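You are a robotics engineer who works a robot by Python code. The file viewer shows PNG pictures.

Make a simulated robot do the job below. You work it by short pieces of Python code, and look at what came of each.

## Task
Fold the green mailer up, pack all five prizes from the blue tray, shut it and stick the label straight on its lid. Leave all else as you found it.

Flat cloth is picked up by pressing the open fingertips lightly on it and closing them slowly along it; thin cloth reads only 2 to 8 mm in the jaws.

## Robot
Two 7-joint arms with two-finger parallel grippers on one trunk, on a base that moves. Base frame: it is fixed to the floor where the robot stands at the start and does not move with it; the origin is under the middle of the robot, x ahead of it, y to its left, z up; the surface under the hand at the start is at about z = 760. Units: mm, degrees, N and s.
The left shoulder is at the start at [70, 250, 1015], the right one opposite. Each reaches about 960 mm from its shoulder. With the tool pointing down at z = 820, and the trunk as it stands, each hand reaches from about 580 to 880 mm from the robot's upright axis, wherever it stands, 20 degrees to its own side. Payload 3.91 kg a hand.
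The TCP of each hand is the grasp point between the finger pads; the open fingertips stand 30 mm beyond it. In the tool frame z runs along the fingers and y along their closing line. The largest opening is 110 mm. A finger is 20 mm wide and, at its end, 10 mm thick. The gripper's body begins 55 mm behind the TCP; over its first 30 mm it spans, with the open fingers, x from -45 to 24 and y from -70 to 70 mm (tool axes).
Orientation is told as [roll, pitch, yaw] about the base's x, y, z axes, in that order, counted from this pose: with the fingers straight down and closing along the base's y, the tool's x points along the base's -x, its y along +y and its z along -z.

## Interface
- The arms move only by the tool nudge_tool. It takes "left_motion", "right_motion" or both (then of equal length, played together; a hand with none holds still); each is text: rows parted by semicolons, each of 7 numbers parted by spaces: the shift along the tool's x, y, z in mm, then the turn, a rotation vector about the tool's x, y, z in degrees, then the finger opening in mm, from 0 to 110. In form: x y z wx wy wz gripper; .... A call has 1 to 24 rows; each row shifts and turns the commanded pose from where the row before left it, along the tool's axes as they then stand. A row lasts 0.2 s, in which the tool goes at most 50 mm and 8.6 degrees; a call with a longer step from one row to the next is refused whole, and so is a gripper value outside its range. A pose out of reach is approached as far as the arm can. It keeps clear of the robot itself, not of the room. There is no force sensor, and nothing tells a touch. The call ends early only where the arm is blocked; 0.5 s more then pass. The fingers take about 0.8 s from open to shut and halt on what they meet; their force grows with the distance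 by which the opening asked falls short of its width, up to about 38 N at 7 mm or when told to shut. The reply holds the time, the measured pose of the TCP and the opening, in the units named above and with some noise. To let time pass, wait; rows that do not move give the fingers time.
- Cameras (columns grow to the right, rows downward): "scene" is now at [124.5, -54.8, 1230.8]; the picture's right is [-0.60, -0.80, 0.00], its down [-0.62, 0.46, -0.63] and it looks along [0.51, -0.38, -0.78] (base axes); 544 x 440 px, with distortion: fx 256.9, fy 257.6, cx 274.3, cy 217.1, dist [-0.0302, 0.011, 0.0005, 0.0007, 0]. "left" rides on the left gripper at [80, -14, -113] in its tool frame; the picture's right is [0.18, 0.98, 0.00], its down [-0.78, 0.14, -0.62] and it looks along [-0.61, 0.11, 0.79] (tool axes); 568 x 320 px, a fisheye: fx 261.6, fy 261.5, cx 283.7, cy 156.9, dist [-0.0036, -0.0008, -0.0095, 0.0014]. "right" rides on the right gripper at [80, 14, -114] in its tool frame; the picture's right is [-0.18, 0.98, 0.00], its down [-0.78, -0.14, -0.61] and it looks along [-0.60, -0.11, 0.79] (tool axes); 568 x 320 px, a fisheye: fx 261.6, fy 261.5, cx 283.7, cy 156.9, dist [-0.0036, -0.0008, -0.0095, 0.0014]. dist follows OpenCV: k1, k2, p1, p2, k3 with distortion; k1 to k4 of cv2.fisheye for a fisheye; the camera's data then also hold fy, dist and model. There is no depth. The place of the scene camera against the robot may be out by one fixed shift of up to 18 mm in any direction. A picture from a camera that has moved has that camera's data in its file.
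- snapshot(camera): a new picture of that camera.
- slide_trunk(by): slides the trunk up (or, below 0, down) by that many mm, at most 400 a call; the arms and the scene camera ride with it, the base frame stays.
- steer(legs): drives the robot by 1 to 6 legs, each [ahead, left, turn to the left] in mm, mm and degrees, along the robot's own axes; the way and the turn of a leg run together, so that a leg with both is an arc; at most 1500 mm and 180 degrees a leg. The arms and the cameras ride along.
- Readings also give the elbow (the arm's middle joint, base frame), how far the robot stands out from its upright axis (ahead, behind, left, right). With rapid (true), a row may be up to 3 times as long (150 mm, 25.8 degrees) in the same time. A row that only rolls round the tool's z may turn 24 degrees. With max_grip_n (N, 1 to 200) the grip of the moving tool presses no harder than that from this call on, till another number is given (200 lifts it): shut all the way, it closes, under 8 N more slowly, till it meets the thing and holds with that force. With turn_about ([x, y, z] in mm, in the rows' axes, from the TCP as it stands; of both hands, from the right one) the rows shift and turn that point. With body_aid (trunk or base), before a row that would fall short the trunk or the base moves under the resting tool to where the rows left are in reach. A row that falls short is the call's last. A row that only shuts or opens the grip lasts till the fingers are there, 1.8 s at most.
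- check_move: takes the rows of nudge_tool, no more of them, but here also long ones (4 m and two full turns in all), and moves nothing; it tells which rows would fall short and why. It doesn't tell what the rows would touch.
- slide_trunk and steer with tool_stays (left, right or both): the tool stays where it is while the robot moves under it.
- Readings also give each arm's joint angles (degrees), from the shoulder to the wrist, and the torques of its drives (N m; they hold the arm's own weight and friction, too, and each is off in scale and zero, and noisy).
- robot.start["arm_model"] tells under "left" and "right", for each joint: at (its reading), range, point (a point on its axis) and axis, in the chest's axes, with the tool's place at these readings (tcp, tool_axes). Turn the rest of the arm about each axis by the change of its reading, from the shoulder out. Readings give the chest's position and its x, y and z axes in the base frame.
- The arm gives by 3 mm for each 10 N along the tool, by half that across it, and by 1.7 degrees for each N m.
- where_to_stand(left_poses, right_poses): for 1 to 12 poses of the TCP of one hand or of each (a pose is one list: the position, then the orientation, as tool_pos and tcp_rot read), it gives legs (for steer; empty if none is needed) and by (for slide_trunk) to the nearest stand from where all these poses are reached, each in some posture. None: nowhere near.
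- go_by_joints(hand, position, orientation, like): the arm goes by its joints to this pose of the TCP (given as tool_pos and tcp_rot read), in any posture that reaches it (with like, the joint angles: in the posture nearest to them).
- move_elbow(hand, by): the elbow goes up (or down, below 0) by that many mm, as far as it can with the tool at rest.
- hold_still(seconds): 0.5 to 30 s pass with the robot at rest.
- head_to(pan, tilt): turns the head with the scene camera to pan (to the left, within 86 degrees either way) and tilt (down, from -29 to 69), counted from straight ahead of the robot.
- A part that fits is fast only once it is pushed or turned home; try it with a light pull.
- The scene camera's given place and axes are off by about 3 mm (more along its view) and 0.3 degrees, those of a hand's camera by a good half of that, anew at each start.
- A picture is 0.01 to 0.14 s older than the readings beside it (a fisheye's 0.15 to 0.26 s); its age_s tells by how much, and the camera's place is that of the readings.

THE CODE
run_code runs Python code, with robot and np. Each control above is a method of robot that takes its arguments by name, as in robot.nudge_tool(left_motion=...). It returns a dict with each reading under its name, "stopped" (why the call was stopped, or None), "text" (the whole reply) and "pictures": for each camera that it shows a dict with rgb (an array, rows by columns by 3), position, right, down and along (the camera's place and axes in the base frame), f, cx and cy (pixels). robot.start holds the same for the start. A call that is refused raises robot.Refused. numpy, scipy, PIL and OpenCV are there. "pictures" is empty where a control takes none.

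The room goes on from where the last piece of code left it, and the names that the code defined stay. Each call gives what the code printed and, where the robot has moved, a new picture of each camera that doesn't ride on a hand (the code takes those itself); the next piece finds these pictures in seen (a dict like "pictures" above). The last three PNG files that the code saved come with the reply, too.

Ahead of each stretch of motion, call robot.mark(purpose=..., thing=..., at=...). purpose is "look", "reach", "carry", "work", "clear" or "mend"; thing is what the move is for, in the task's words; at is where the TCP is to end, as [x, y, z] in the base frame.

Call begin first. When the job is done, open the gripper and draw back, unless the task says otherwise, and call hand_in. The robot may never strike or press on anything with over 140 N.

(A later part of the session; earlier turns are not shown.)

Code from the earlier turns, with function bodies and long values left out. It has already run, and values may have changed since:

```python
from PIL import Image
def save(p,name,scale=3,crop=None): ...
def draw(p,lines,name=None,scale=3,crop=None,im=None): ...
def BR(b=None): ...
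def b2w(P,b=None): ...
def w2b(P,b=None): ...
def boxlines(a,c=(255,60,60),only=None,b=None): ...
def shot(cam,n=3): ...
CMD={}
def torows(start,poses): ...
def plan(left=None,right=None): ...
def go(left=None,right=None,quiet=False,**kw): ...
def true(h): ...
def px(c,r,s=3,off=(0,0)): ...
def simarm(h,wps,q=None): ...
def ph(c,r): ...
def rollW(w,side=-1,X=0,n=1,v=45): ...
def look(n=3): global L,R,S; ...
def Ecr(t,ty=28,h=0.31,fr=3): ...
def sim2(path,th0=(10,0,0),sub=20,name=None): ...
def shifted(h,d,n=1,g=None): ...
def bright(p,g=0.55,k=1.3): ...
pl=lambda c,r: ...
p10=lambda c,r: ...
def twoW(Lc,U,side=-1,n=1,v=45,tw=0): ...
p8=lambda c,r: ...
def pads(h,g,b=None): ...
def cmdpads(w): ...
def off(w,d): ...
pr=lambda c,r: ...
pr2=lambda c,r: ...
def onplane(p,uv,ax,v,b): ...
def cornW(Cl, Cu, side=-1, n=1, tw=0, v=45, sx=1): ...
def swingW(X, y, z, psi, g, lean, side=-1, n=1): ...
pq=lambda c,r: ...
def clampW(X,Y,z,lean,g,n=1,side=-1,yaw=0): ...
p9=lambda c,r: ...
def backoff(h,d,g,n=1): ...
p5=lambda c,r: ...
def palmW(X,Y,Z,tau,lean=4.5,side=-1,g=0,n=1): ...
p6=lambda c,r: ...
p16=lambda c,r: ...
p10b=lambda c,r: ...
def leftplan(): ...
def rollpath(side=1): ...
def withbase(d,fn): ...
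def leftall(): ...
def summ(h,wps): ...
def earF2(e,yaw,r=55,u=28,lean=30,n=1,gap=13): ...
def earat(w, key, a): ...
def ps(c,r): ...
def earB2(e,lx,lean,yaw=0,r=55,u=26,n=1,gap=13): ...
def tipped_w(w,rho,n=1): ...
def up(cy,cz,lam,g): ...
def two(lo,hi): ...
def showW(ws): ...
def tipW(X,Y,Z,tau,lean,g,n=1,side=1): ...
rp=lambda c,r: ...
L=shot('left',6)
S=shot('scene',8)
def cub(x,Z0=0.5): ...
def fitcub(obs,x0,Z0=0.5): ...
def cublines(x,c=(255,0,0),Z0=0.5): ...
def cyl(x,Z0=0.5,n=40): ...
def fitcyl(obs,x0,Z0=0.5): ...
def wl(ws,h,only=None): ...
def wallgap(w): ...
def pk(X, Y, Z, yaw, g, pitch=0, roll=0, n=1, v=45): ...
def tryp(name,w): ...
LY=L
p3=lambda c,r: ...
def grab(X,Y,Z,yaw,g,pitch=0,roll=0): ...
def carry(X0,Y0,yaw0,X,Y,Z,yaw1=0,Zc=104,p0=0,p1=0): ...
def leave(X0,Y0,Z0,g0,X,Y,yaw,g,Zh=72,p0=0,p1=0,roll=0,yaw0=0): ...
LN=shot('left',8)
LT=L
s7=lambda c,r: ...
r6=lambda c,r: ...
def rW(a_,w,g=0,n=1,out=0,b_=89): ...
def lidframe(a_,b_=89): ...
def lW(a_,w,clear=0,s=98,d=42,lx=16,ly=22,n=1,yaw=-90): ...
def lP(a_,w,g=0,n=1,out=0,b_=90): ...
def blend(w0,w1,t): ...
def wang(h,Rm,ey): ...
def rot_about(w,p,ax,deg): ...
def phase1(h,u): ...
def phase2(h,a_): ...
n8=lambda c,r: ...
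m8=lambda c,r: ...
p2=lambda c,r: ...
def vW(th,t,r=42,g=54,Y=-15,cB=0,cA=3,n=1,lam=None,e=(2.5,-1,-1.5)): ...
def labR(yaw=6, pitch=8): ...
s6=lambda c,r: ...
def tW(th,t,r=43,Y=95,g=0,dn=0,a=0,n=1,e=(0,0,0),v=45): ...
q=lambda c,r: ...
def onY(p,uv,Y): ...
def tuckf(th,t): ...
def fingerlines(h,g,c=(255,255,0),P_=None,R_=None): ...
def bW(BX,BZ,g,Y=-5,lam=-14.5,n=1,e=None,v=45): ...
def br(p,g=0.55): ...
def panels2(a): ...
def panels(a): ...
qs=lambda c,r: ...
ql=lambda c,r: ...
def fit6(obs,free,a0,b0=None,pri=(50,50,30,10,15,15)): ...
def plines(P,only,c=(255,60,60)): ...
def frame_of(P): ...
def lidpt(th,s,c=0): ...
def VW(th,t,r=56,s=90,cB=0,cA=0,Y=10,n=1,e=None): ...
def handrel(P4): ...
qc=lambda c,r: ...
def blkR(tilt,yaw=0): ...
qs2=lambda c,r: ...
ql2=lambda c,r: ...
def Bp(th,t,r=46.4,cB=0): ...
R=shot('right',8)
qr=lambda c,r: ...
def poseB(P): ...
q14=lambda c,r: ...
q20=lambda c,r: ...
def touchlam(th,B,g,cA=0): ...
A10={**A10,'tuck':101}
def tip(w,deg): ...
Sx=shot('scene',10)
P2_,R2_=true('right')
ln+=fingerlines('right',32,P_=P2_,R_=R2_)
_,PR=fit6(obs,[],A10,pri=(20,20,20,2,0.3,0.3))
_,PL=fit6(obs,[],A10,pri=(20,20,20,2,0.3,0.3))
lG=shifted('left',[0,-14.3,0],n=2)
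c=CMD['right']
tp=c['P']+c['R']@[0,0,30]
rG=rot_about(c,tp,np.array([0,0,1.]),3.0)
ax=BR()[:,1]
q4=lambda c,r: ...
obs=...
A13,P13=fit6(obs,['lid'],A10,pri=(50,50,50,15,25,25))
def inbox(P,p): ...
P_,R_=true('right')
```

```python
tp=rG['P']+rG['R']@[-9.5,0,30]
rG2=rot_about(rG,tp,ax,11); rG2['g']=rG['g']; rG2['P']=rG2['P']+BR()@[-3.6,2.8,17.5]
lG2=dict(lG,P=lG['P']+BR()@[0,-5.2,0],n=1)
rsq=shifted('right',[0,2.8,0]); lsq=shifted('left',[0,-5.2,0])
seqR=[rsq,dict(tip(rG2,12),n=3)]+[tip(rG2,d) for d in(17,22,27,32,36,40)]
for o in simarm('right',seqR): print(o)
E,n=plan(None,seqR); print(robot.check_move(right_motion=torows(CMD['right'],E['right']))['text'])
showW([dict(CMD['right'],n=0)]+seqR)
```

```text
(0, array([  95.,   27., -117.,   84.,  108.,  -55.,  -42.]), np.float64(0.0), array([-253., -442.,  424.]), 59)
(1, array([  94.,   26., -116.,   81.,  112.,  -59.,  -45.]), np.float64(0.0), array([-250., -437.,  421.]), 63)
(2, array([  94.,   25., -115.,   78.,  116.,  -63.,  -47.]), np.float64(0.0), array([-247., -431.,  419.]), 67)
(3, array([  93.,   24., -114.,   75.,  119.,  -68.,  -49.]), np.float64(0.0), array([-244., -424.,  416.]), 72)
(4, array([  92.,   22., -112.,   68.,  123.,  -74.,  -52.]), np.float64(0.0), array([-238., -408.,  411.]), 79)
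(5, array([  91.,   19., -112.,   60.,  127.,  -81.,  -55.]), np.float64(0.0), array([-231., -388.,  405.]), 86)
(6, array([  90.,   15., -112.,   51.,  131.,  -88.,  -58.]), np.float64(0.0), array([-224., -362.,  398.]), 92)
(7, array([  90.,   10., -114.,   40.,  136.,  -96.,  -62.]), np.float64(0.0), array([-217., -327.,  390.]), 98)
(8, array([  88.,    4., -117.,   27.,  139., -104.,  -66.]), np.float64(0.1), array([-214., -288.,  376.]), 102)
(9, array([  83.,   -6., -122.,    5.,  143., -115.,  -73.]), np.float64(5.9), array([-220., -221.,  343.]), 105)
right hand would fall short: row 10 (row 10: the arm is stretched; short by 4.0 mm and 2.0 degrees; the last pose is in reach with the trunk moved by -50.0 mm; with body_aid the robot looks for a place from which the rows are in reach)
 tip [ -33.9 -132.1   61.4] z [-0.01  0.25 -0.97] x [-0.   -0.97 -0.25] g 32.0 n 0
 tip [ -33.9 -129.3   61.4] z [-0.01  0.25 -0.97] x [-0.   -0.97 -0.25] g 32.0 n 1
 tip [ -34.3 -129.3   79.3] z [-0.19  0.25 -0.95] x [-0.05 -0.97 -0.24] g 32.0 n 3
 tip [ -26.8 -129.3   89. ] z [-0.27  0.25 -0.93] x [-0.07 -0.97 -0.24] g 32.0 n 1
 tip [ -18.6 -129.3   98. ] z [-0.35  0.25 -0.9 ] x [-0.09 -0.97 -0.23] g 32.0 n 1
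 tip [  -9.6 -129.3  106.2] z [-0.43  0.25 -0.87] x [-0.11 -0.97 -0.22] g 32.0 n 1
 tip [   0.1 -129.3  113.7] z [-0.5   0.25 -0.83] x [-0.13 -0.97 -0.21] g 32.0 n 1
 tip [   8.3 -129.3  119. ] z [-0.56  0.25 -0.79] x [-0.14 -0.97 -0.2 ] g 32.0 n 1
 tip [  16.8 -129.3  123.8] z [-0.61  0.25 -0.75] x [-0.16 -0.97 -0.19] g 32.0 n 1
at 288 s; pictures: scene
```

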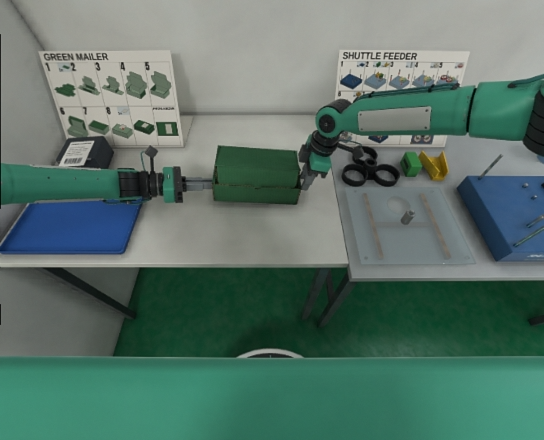

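```python
robot.mark(purpose='mend',thing='prizes in the green mailer',at=tip(rG2,22)['P'].tolist())
go(left=[lsq,dict(lsq,n=1),dict(tip(lG2,12),n=3),tip(lG2,17),tip(lG2,22)],right=[rsq,dict(rsq,n=1),dict(tip(rG2,12),n=3),tip(rG2,17),tip(rG2,22)])
look(); save(br(S),'s.png',4,(110,90,400,290)); save(br(R,0.6),'r.png',2.5); save(br(L,0.45),'l.png',2.5)
```

```text
t 289.5 rows 7
 left: tip [-19.4 127.3  85.1] err [-1.7  5.7  1.5] [ 0.3 -0.6  0.6] rd [-2.9  8.   1.3] gap 6.8 q [  91.   44. -133.   83. -151.  -42.   68.] tau [ 23.5 -10.9  13.7   7.    0.8  -2.3  -0. ] elb [-300.  488.  392.]
 right: tip [ -19.2 -131.6   97.3] err [-0.6 -1.8 -0.6] [-1.   0.   0.2] rd [-0.8 -4.1 -0.9] gap 32.1 q [  92.   19. -112.   62.  126.  -81.  -54.] tau [ 26.7 -10.   13.6   1.8   3.9   2.    0.2] elb [-233. -392.  407.]
at 290 s; pictures: scene, s.png, r.png, l.png
```

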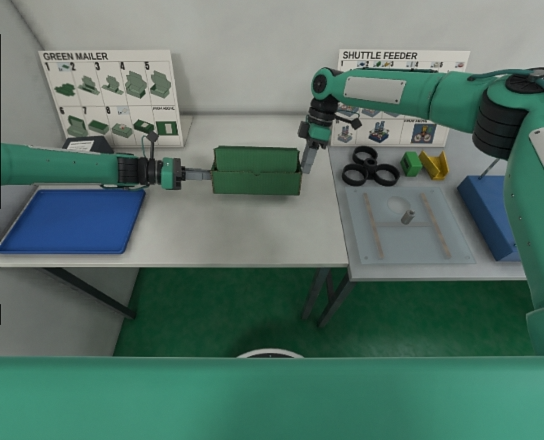

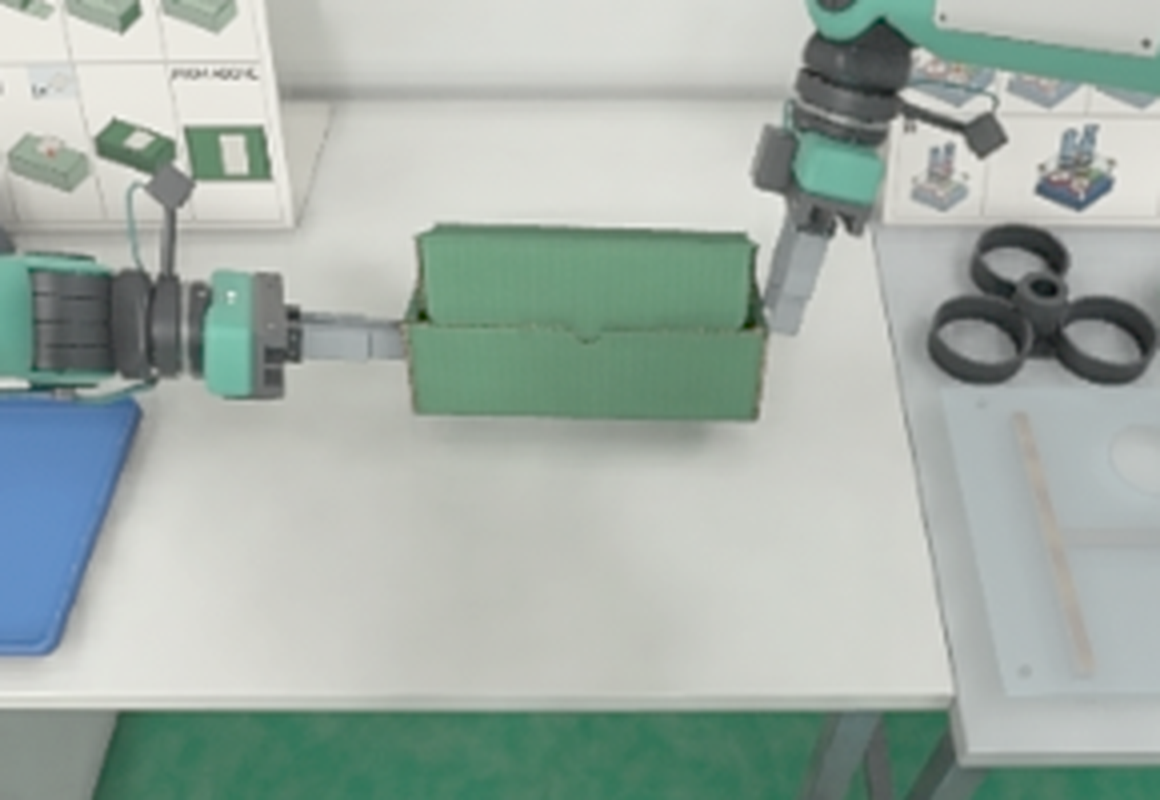

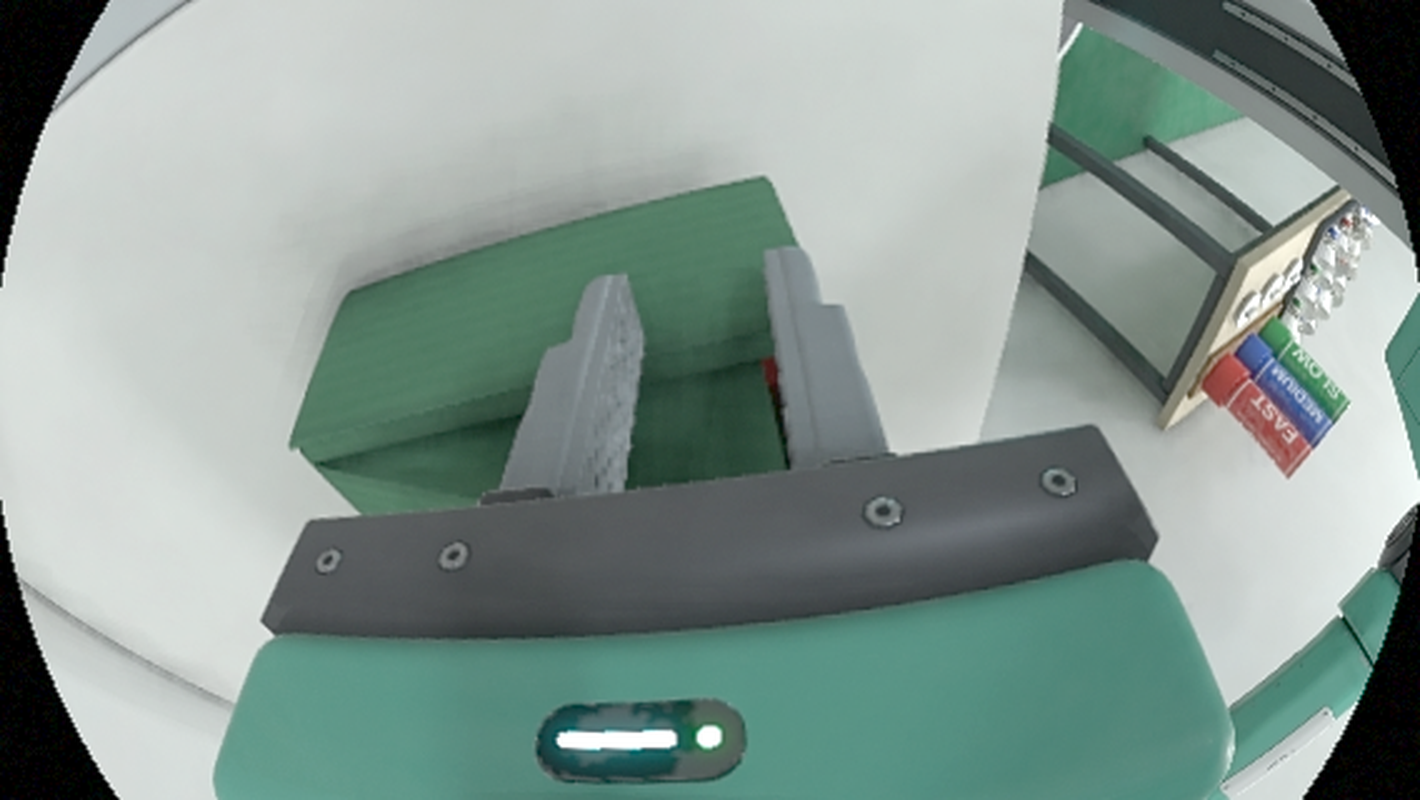

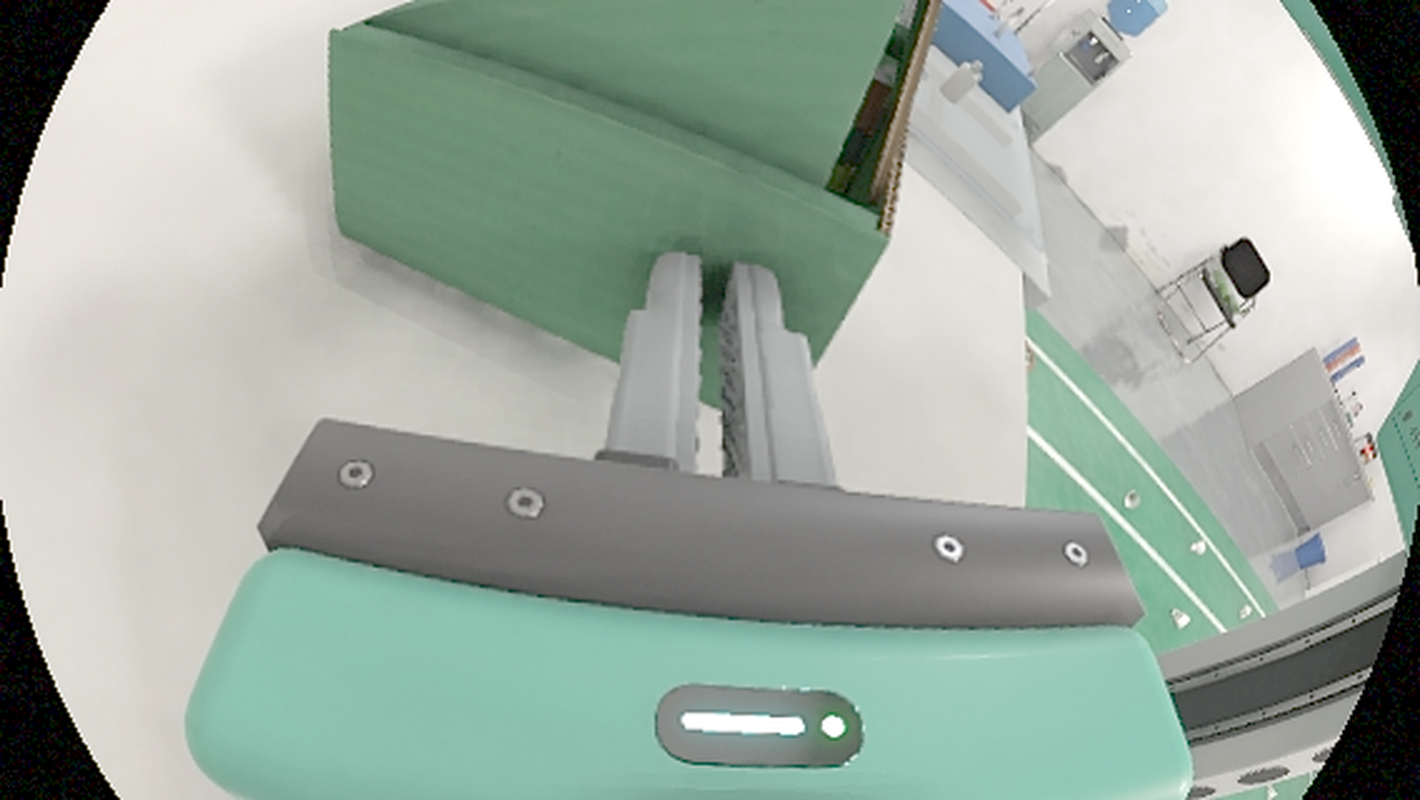

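```python
LT14=L; ST14=S; RT14=R
obs=[(S,'base',3,q4(413,414)),(S,'base',0,q4(758,421)),(S,'oL',2,q4(435,224)),(S,'oR',2,q4(748,232)),(S,'oL',3,q4(404,322)),(S,'oR',3,q4(768,330)),(S,'lid',2,q4(416,235)),(S,'lid',1,q4(759,243)),
     (R,'oR',1,ph(348,294)),(R,'oR',0,ph(766,176)),(R,'oR',2,ph(289,446)),(R,'oR',(2,3),ph(700,343)),
     (L,'oL',1,ph(341,232)),(L,'oL',3,ph(890,238)),(L,'oL',(0,1),ph(600,357)),(L,'oL',(0,3),ph(818,362)),(L,'oL',2,ph(331,33))]
A14,P14=fit6(obs,['lid'],A10,pri=(50,50,50,15,45,25))
for n in['base','lid']: print(n,w2b(P14[n]).round(1).tolist())
P_,R_=true('left'); print('left',[inbox(P14,P_+R_@[x,s*13.5,30]) for s in(1,) for x in(-9,9)])
P_,R_=true('right'); print('right',[inbox(P14,P_+R_@[-9.5,y,30]) for y in(-26,-16,16,26)])
```

```text
{'lid': 67.1, 'dx': 13.7, 'dy': 3.5, 'dz': 27.5, 'yaw': 0.5, 'pitch': 15.8, 'roll': 2.7} res [-0.2 -0.8 -0.8 -1.1 -0.8 -0.8 -1.1 -0.8 -1.2 -0.4 -0.2 -0.4 -1.3 -0.1 -0.5  0.1 -0.5 -0.3  0.8 -0.5 -0.9 -0.9  0.6 -0.3  0.1  0.1  1.4 -2.3 -0.4 -1.3  0.1]
base [[-62.8, -120.0, 43.6], [89.2, -118.7, 0.5], [90.2, 127.0, 11.5], [-61.8, 125.7, 54.6]]
lid [[106.9, -111.0, 72.2], [-18.4, -114.7, 166.0], [-17.5, 109.1, 176.0], [107.8, 112.8, 82.2]]
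left [array([-60.8, 123.7,  33.5]), array([-58. , 120.9,  51. ])]
right [array([ -25.6, -123.1,   63.3]), array([ -35.6, -123. ,   64.3]), array([ -67.4, -122.5,   67.3]), array([ -77.4, -122.3,   68.3])]
at 290 s; pictures: none, as the robot has not moved
```

```python
piv=b2w([90.0,0,-1.5])
lH=dict(CMD['left']); rH=dict(CMD['right'])
def tip2(d):
    l=tip(lH,d); l['P']=l['P']+np.array([0,0,-min(d,10)*0.8]); return l,tip(rH,d)
a1,b1=tip2(3); a2,b2=tip2(6)
robot.mark(purpose='mend',thing='prizes in the green mailer',at=b2['P'].tolist())
go(left=[a1,a2],right=[b1,b2])
look(); save(br(S),'s.png',4,(110,90,400,290)); save(br(R,0.6),'r.png',2.5); save(br(L,0.45),'l.png',2.5)
```

```text
t 290.4 rows 2
 left: tip [ -8.7 126.6  90.8] err [-0.4  5.   1.3] [ 0.2 -0.3  0.5] rd [-2.8  9.  -1. ] gap 6.9 q [  93.   41. -136.   80. -151.  -46.   76.] tau [ 24.7 -10.2  13.4   5.6   1.   -1.8  -0. ] elb [-292.  477.  404.]
 right: tip [ -10.6 -131.4  108.7] err [-3.  -1.8  0. ] [-0.9  0.1 -0.1] rd [-2.6 -3.6 -0.3] gap 32.1 q [  90.   15. -110.   52.  129.  -90.  -57.] tau [27.  -9.1 11.4  2.   3.8  1.5  0.1] elb [-229. -362.  397.]
at 290 s; pictures: scene, s.png, r.png, l.png
```

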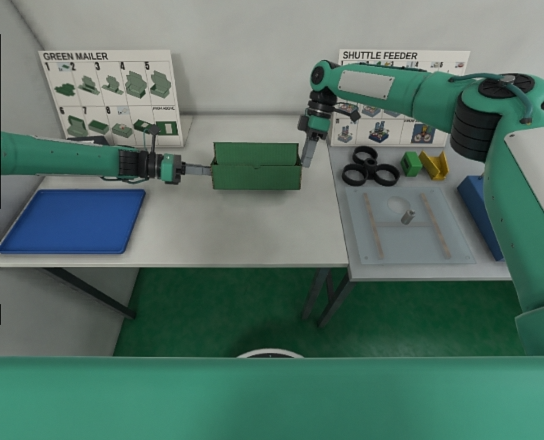

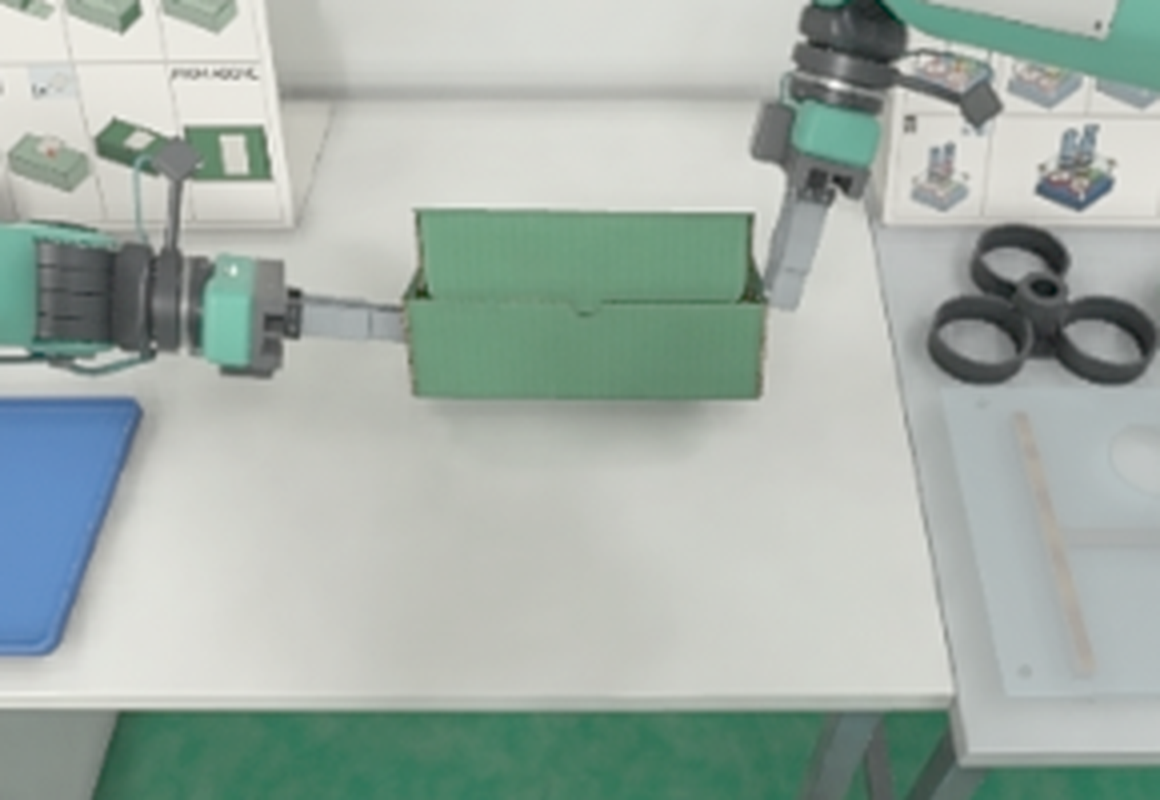

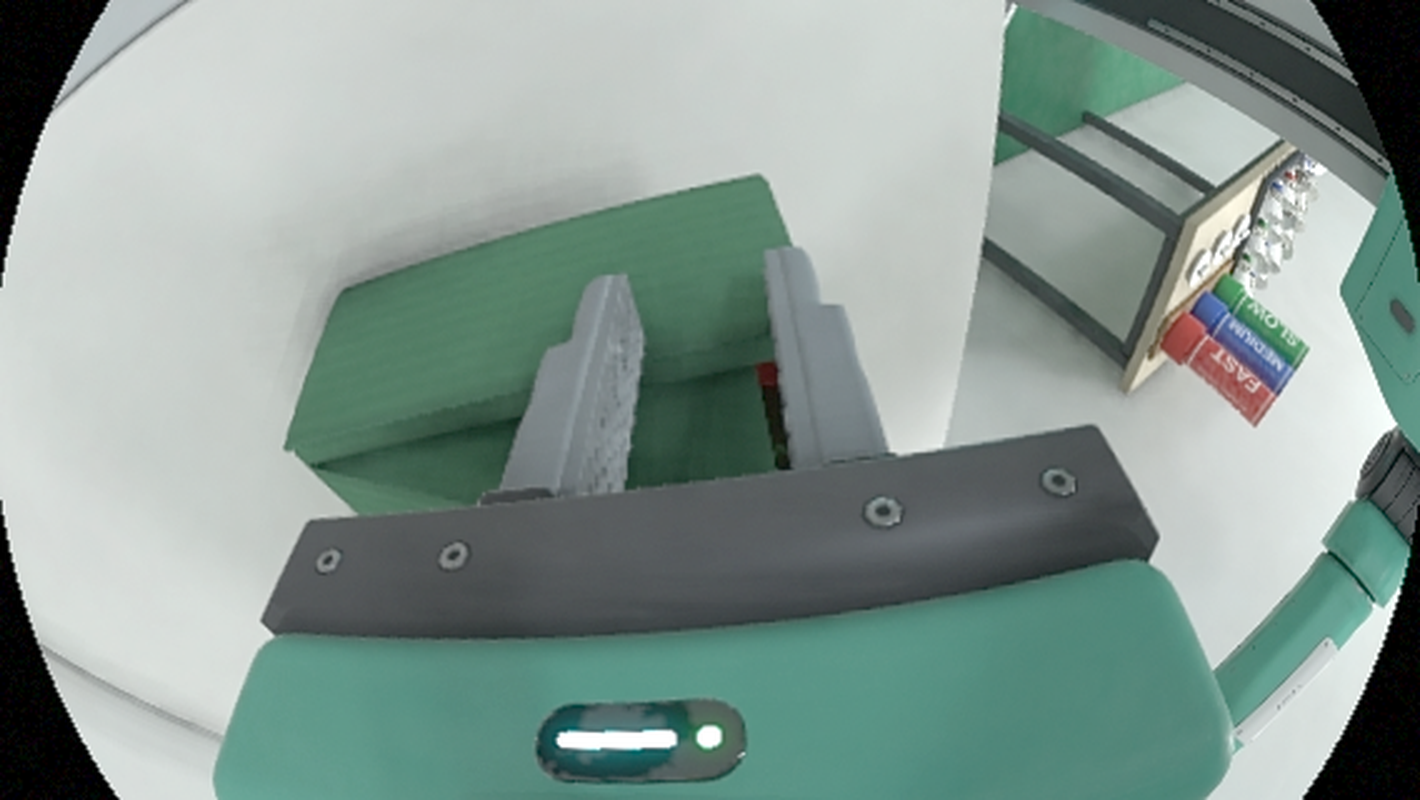

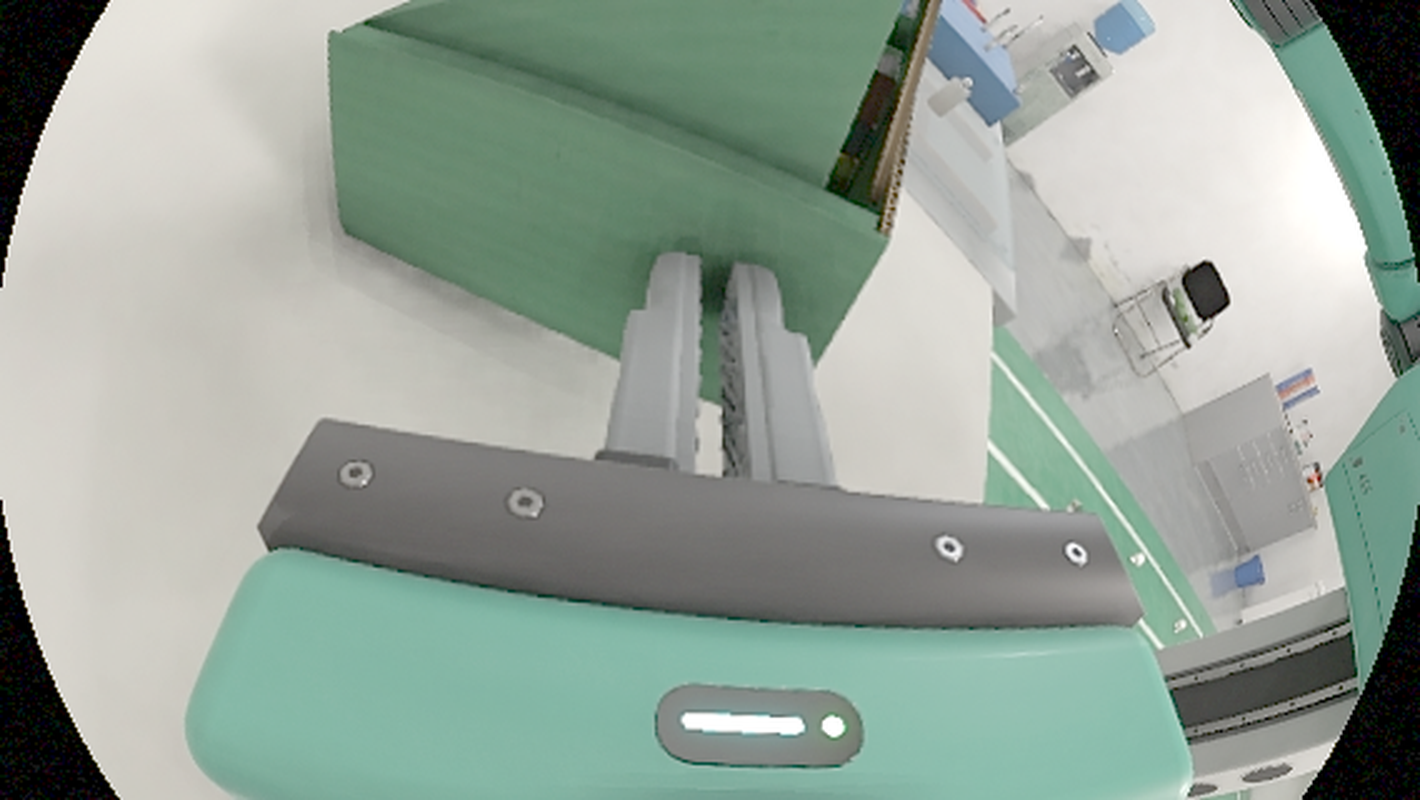

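```python
LT15=L; RT15=R
ws=[tip2(d) for d in(10,14)]
print(simarm('right',[w[1] for w in ws]))
robot.mark(purpose='mend',thing='prizes in the green mailer',at=ws[-1][1]['P'].tolist())
go(left=[w[0] for w in ws],right=[w[1] for w in ws])
look(); save(br(S),'s.png',4,(110,90,400,290)); save(br(R,0.6),'r.png',2.5); save(br(L,0.45),'l.png',2.5)
```

```text
[(0, array([  89.,   10., -113.,   40.,  135.,  -96.,  -61.]), np.float64(0.0), array([-217., -328.,  390.]), 100), (1, array([  88.,    4., -117.,   27.,  139., -104.,  -66.]), np.float64(0.1), array([-214., -288.,  378.]), 104)]
t 291.3 rows 2
 left: tip [  4.2 126.6  98.8] err [-1.7  5.1 -0.4] [ 0.1 -0.4  0.3] rd [-1.6  8.2 -1.5] gap 6.9 q [  95.   38. -139.   76. -151.  -50.   86.] tau [ 25.6 -11.   13.2   4.2   1.2  -1.8  -0. ] elb [-274.  456.  419.]
 right: tip [   6.8 -130.6  121. ] err [-1.9 -0.9 -0.2] [-0.6 -0.2  0.4] rd [-1.5 -3.3  0.1] gap 32.1 q [  87.    6. -109.   31.  132. -104.  -63.] tau [28.1 -8.9  8.5  1.7  3.6  1.   0.1] elb [-222. -308.  371.]
at 291 s; pictures: scene, s.png, r.png, l.png
```

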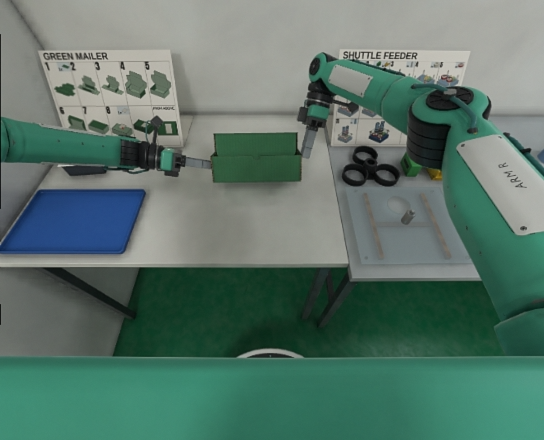

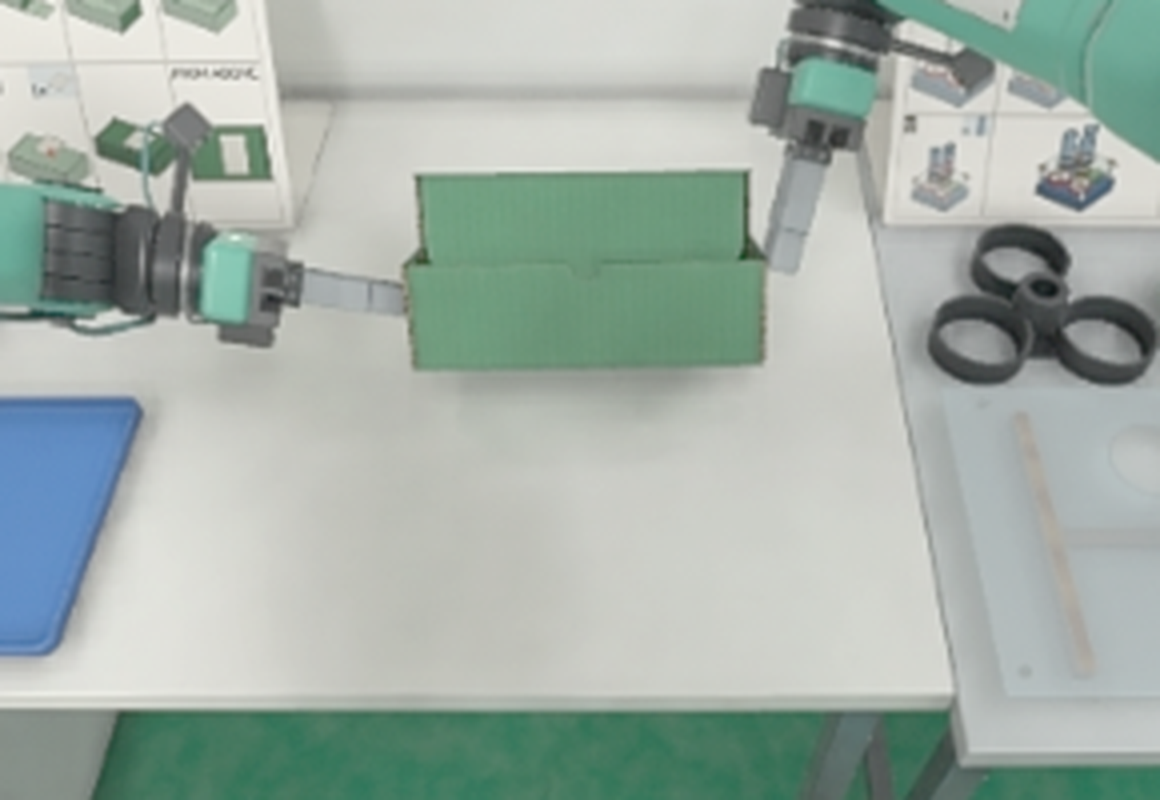

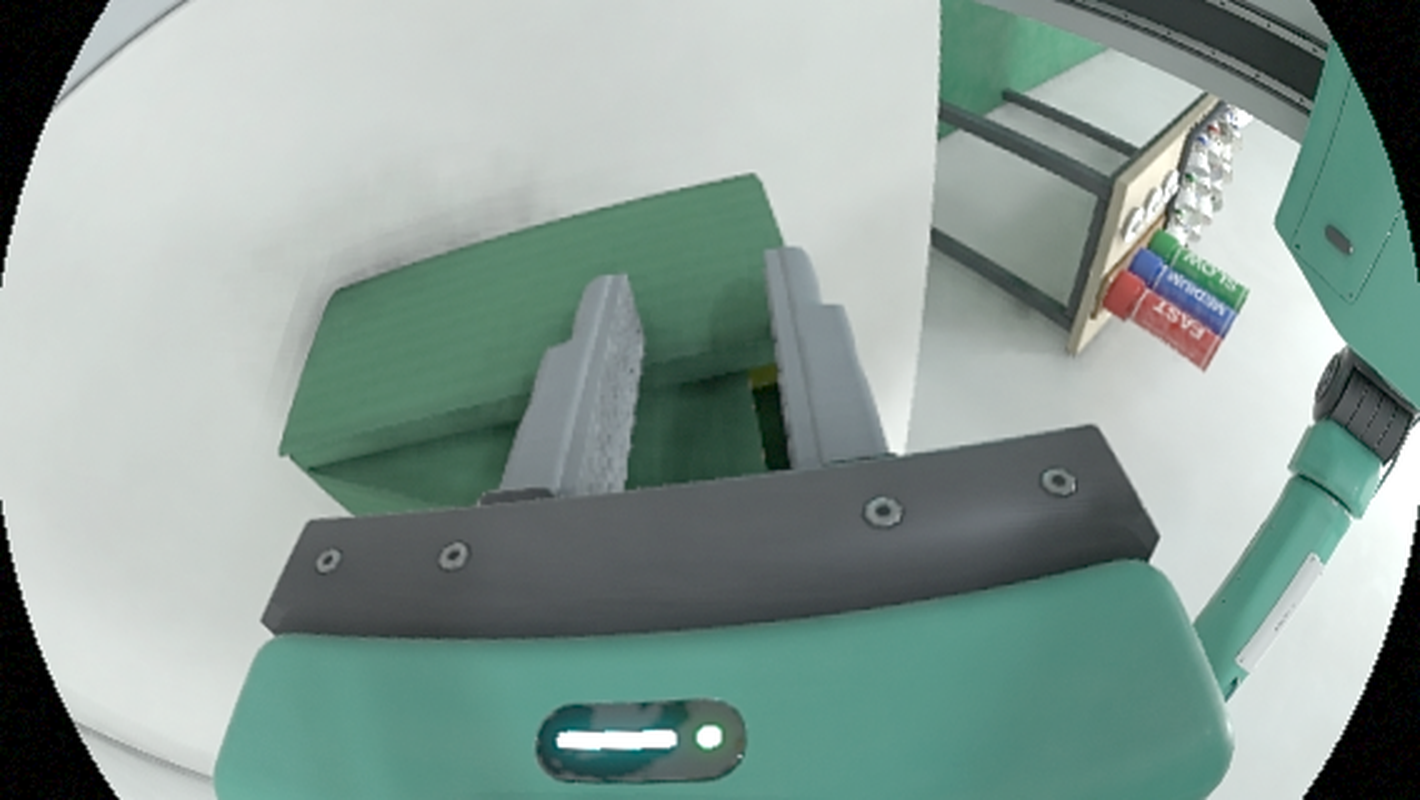

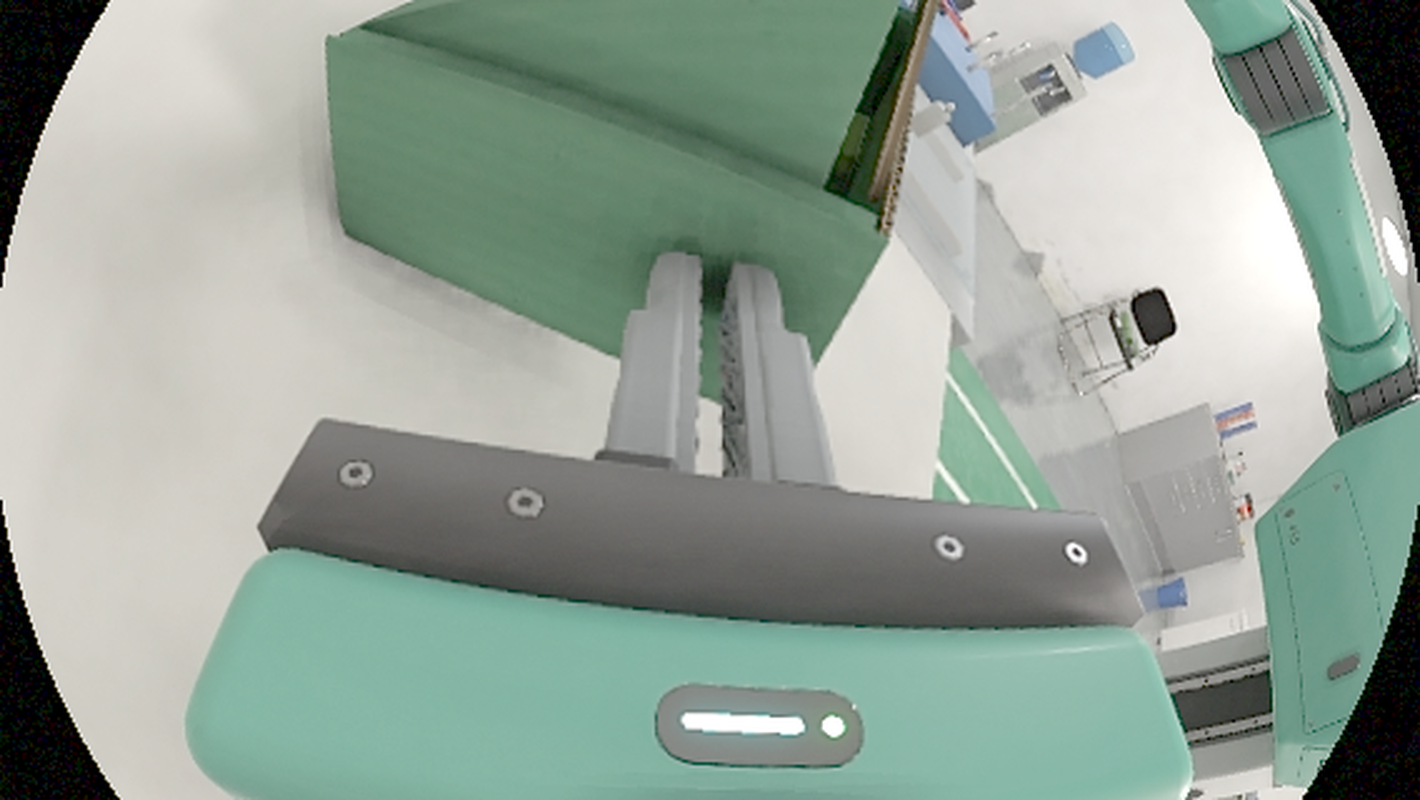

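```python
L=shot('left',12); R=shot('right',12); LT16=L; RT16=R; ST16=S
obs=[(S,'base',3,q4(413,370)),(S,'base',0,q4(764,364)),(S,'oL',3,q4(403,265)),(S,'oR',3,q4(768,260)),(S,'lid',2,q4(414,175)),(S,'lid',1,q4(751,170)),
     (R,'oR',1,ph(336,291)),(R,'oR',0,ph(757,173)),(R,'oR',2,ph(278,453)),(R,'oR',(2,3),ph(700,353)),
     (L,'oL',1,ph(346,233)),(L,'oL',3,ph(889,237)),(L,'oL',(0,1),ph(600,352)),(L,'oL',(0,3),ph(819,360)),(L,'oL',2,ph(327,38))]
A16,P16=fit6(obs,['lid'],A10,pri=(50,50,80,15,65,25))
for n in['base','lid']: print(n,w2b(P16[n]).round(1).tolist())
P_,R_=true('right'); print('right',[inbox(P16,P_+R_@[-9.5,y,30]) for y in(-26,26)])
print('cams',inbox(P16,L['position']),inbox(P16,R['position']))
def frm(P):
    o=P['base'].mean(0); ex=P['base'][1]-P['base'][0]; ex/=np.linalg.norm(ex); ey=P['base'][3]-P['base'][0]; ey/=np.linalg.norm(ey); return o,np.stack([ex,ey,np.cross(ex,ey)],1)
o16,M16=frm(P16); tw=lambda p: np.asarray(p,float)@M16.T+o16
an=np.linspace(0,2*np.pi,25); tinl=tw(np.c_[-50+27.5*np.cos(an),46+27.5*np.sin(an),np.full(25,18.)])
ln=[(tinl,(0,255,255)),(tw([[-78,-115,0],[-78,115,0]]),(255,0,0)),(tw([[-70,-115,0],[-70,115,0]]),(255,0,255))]
a=draw(br(R,0.4),ln,None,12,(285,130,330,195)); b_=np.asarray(Image.fromarray(np.asarray(br(R,0.4)['rgb']).astype(np.uint8)[130:195,285:330]).resize((540,780),Image.BICUBIC))
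Image.fromarray(np.hstack([a,b_])).save('a.png')
a=draw(br(L,0.4),ln,None,10,(315,0,385,100)); b_=np.asarray(Image.fromarray(np.asarray(br(L,0.4)['rgb']).astype(np.uint8)[0:100,315:385]).resize((700,1000),Image.BICUBIC))
Image.fromarray(np.hstack([a,b_])).save('b.png')
```

```text
{'lid': 67.4, 'dx': 24.2, 'dy': 1.0, 'dz': 40.6, 'yaw': 0.2, 'pitch': 30.6, 'roll': -0.1} res [-0.4 -0.6 -0.9 -0.7 -1.2 -0.5 -0.7 -0.8 -1.   0.  -0.7  0.  -1.5 -0.9  0.6  0.4 -1.9 -1.8  0.1 -0.8 -0.3  0.8  2.1 -2.2 -0.9 -1.8 -0.1]
base [[-43.2, -122.3, 81.0], [92.7, -121.8, 0.5], [91.5, 124.2, 0.2], [-44.4, 123.7, 80.7]]
lid [[127.9, -110.5, 65.0], [29.9, -110.8, 187.0], [28.8, 113.2, 186.7], [126.8, 113.5, 64.7]]
right [array([ -30.2, -122.4,   60.1]), array([ -82. , -122.2,   64.2])]
cams [-58.7 247.8 147.2] [ -63.9 -240.3  180.1]
at 291 s; pictures: a.png, b.png
```

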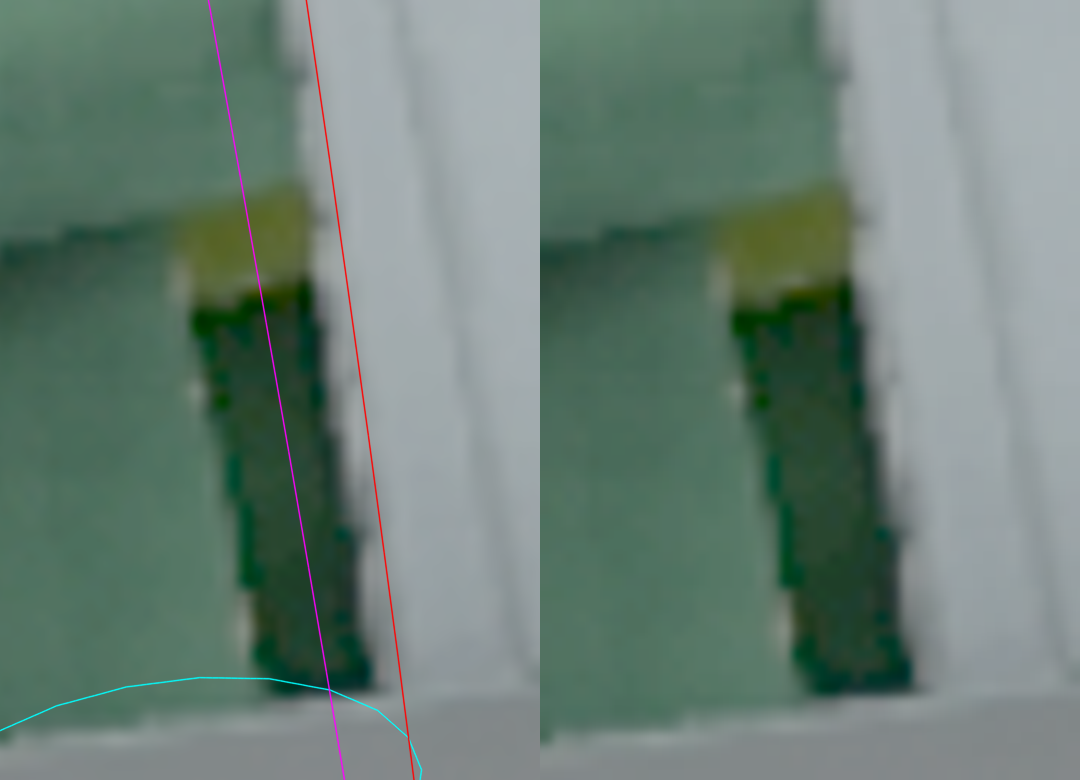

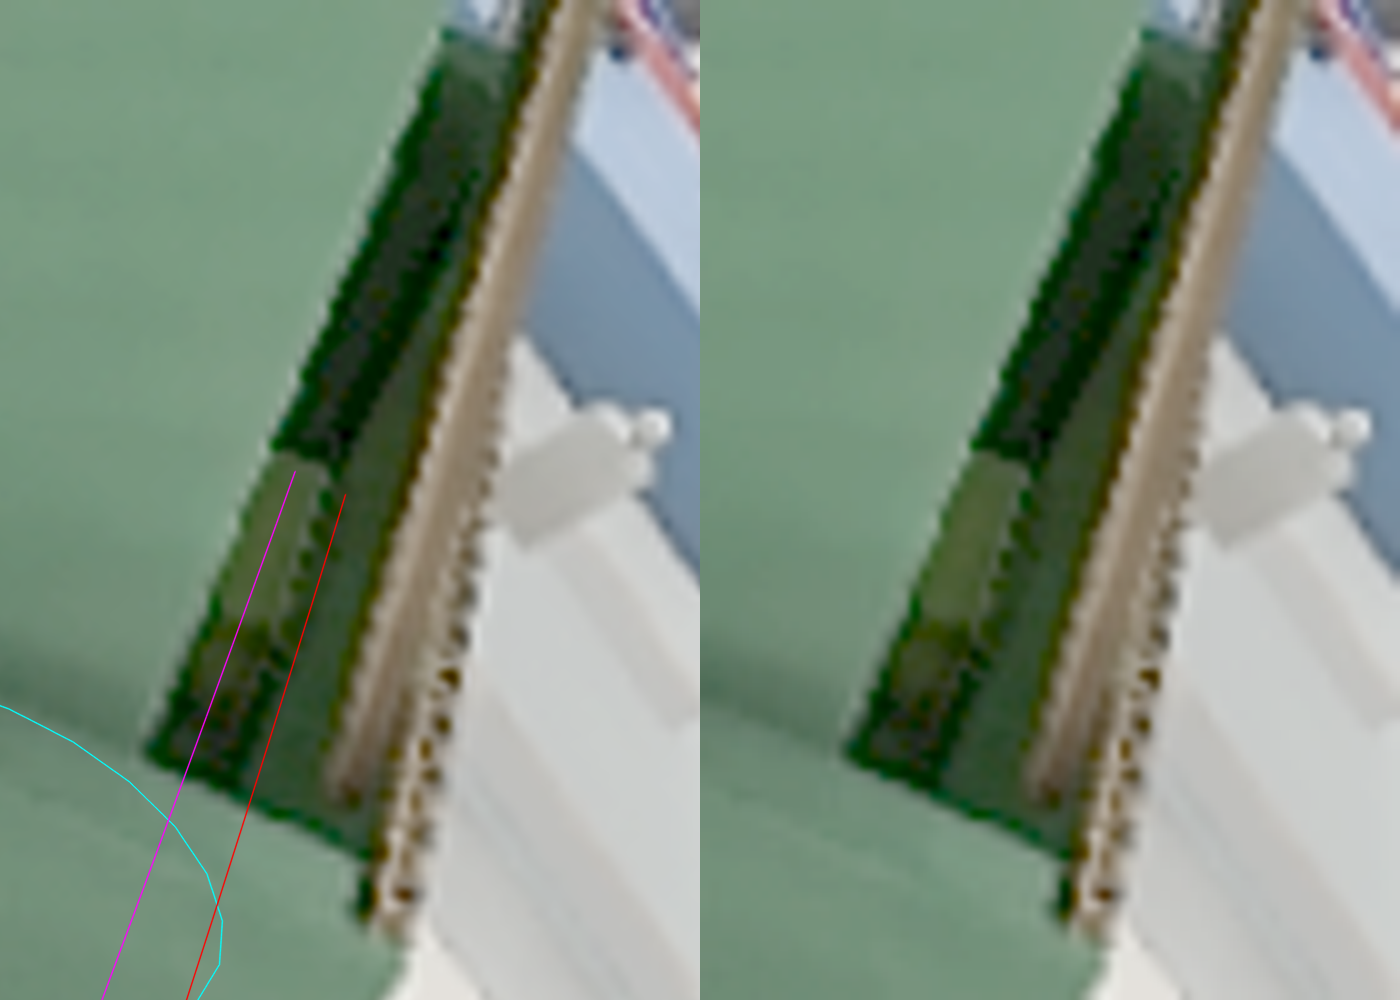

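```python
save(br(LY,0.7),'a.png',2.2); save(br(LN,0.7),'b.png',2.2); save(br(LT,0.7),'c.png',2.2)
```

```text
at 291 s; pictures: a.png, b.png, c.png
```

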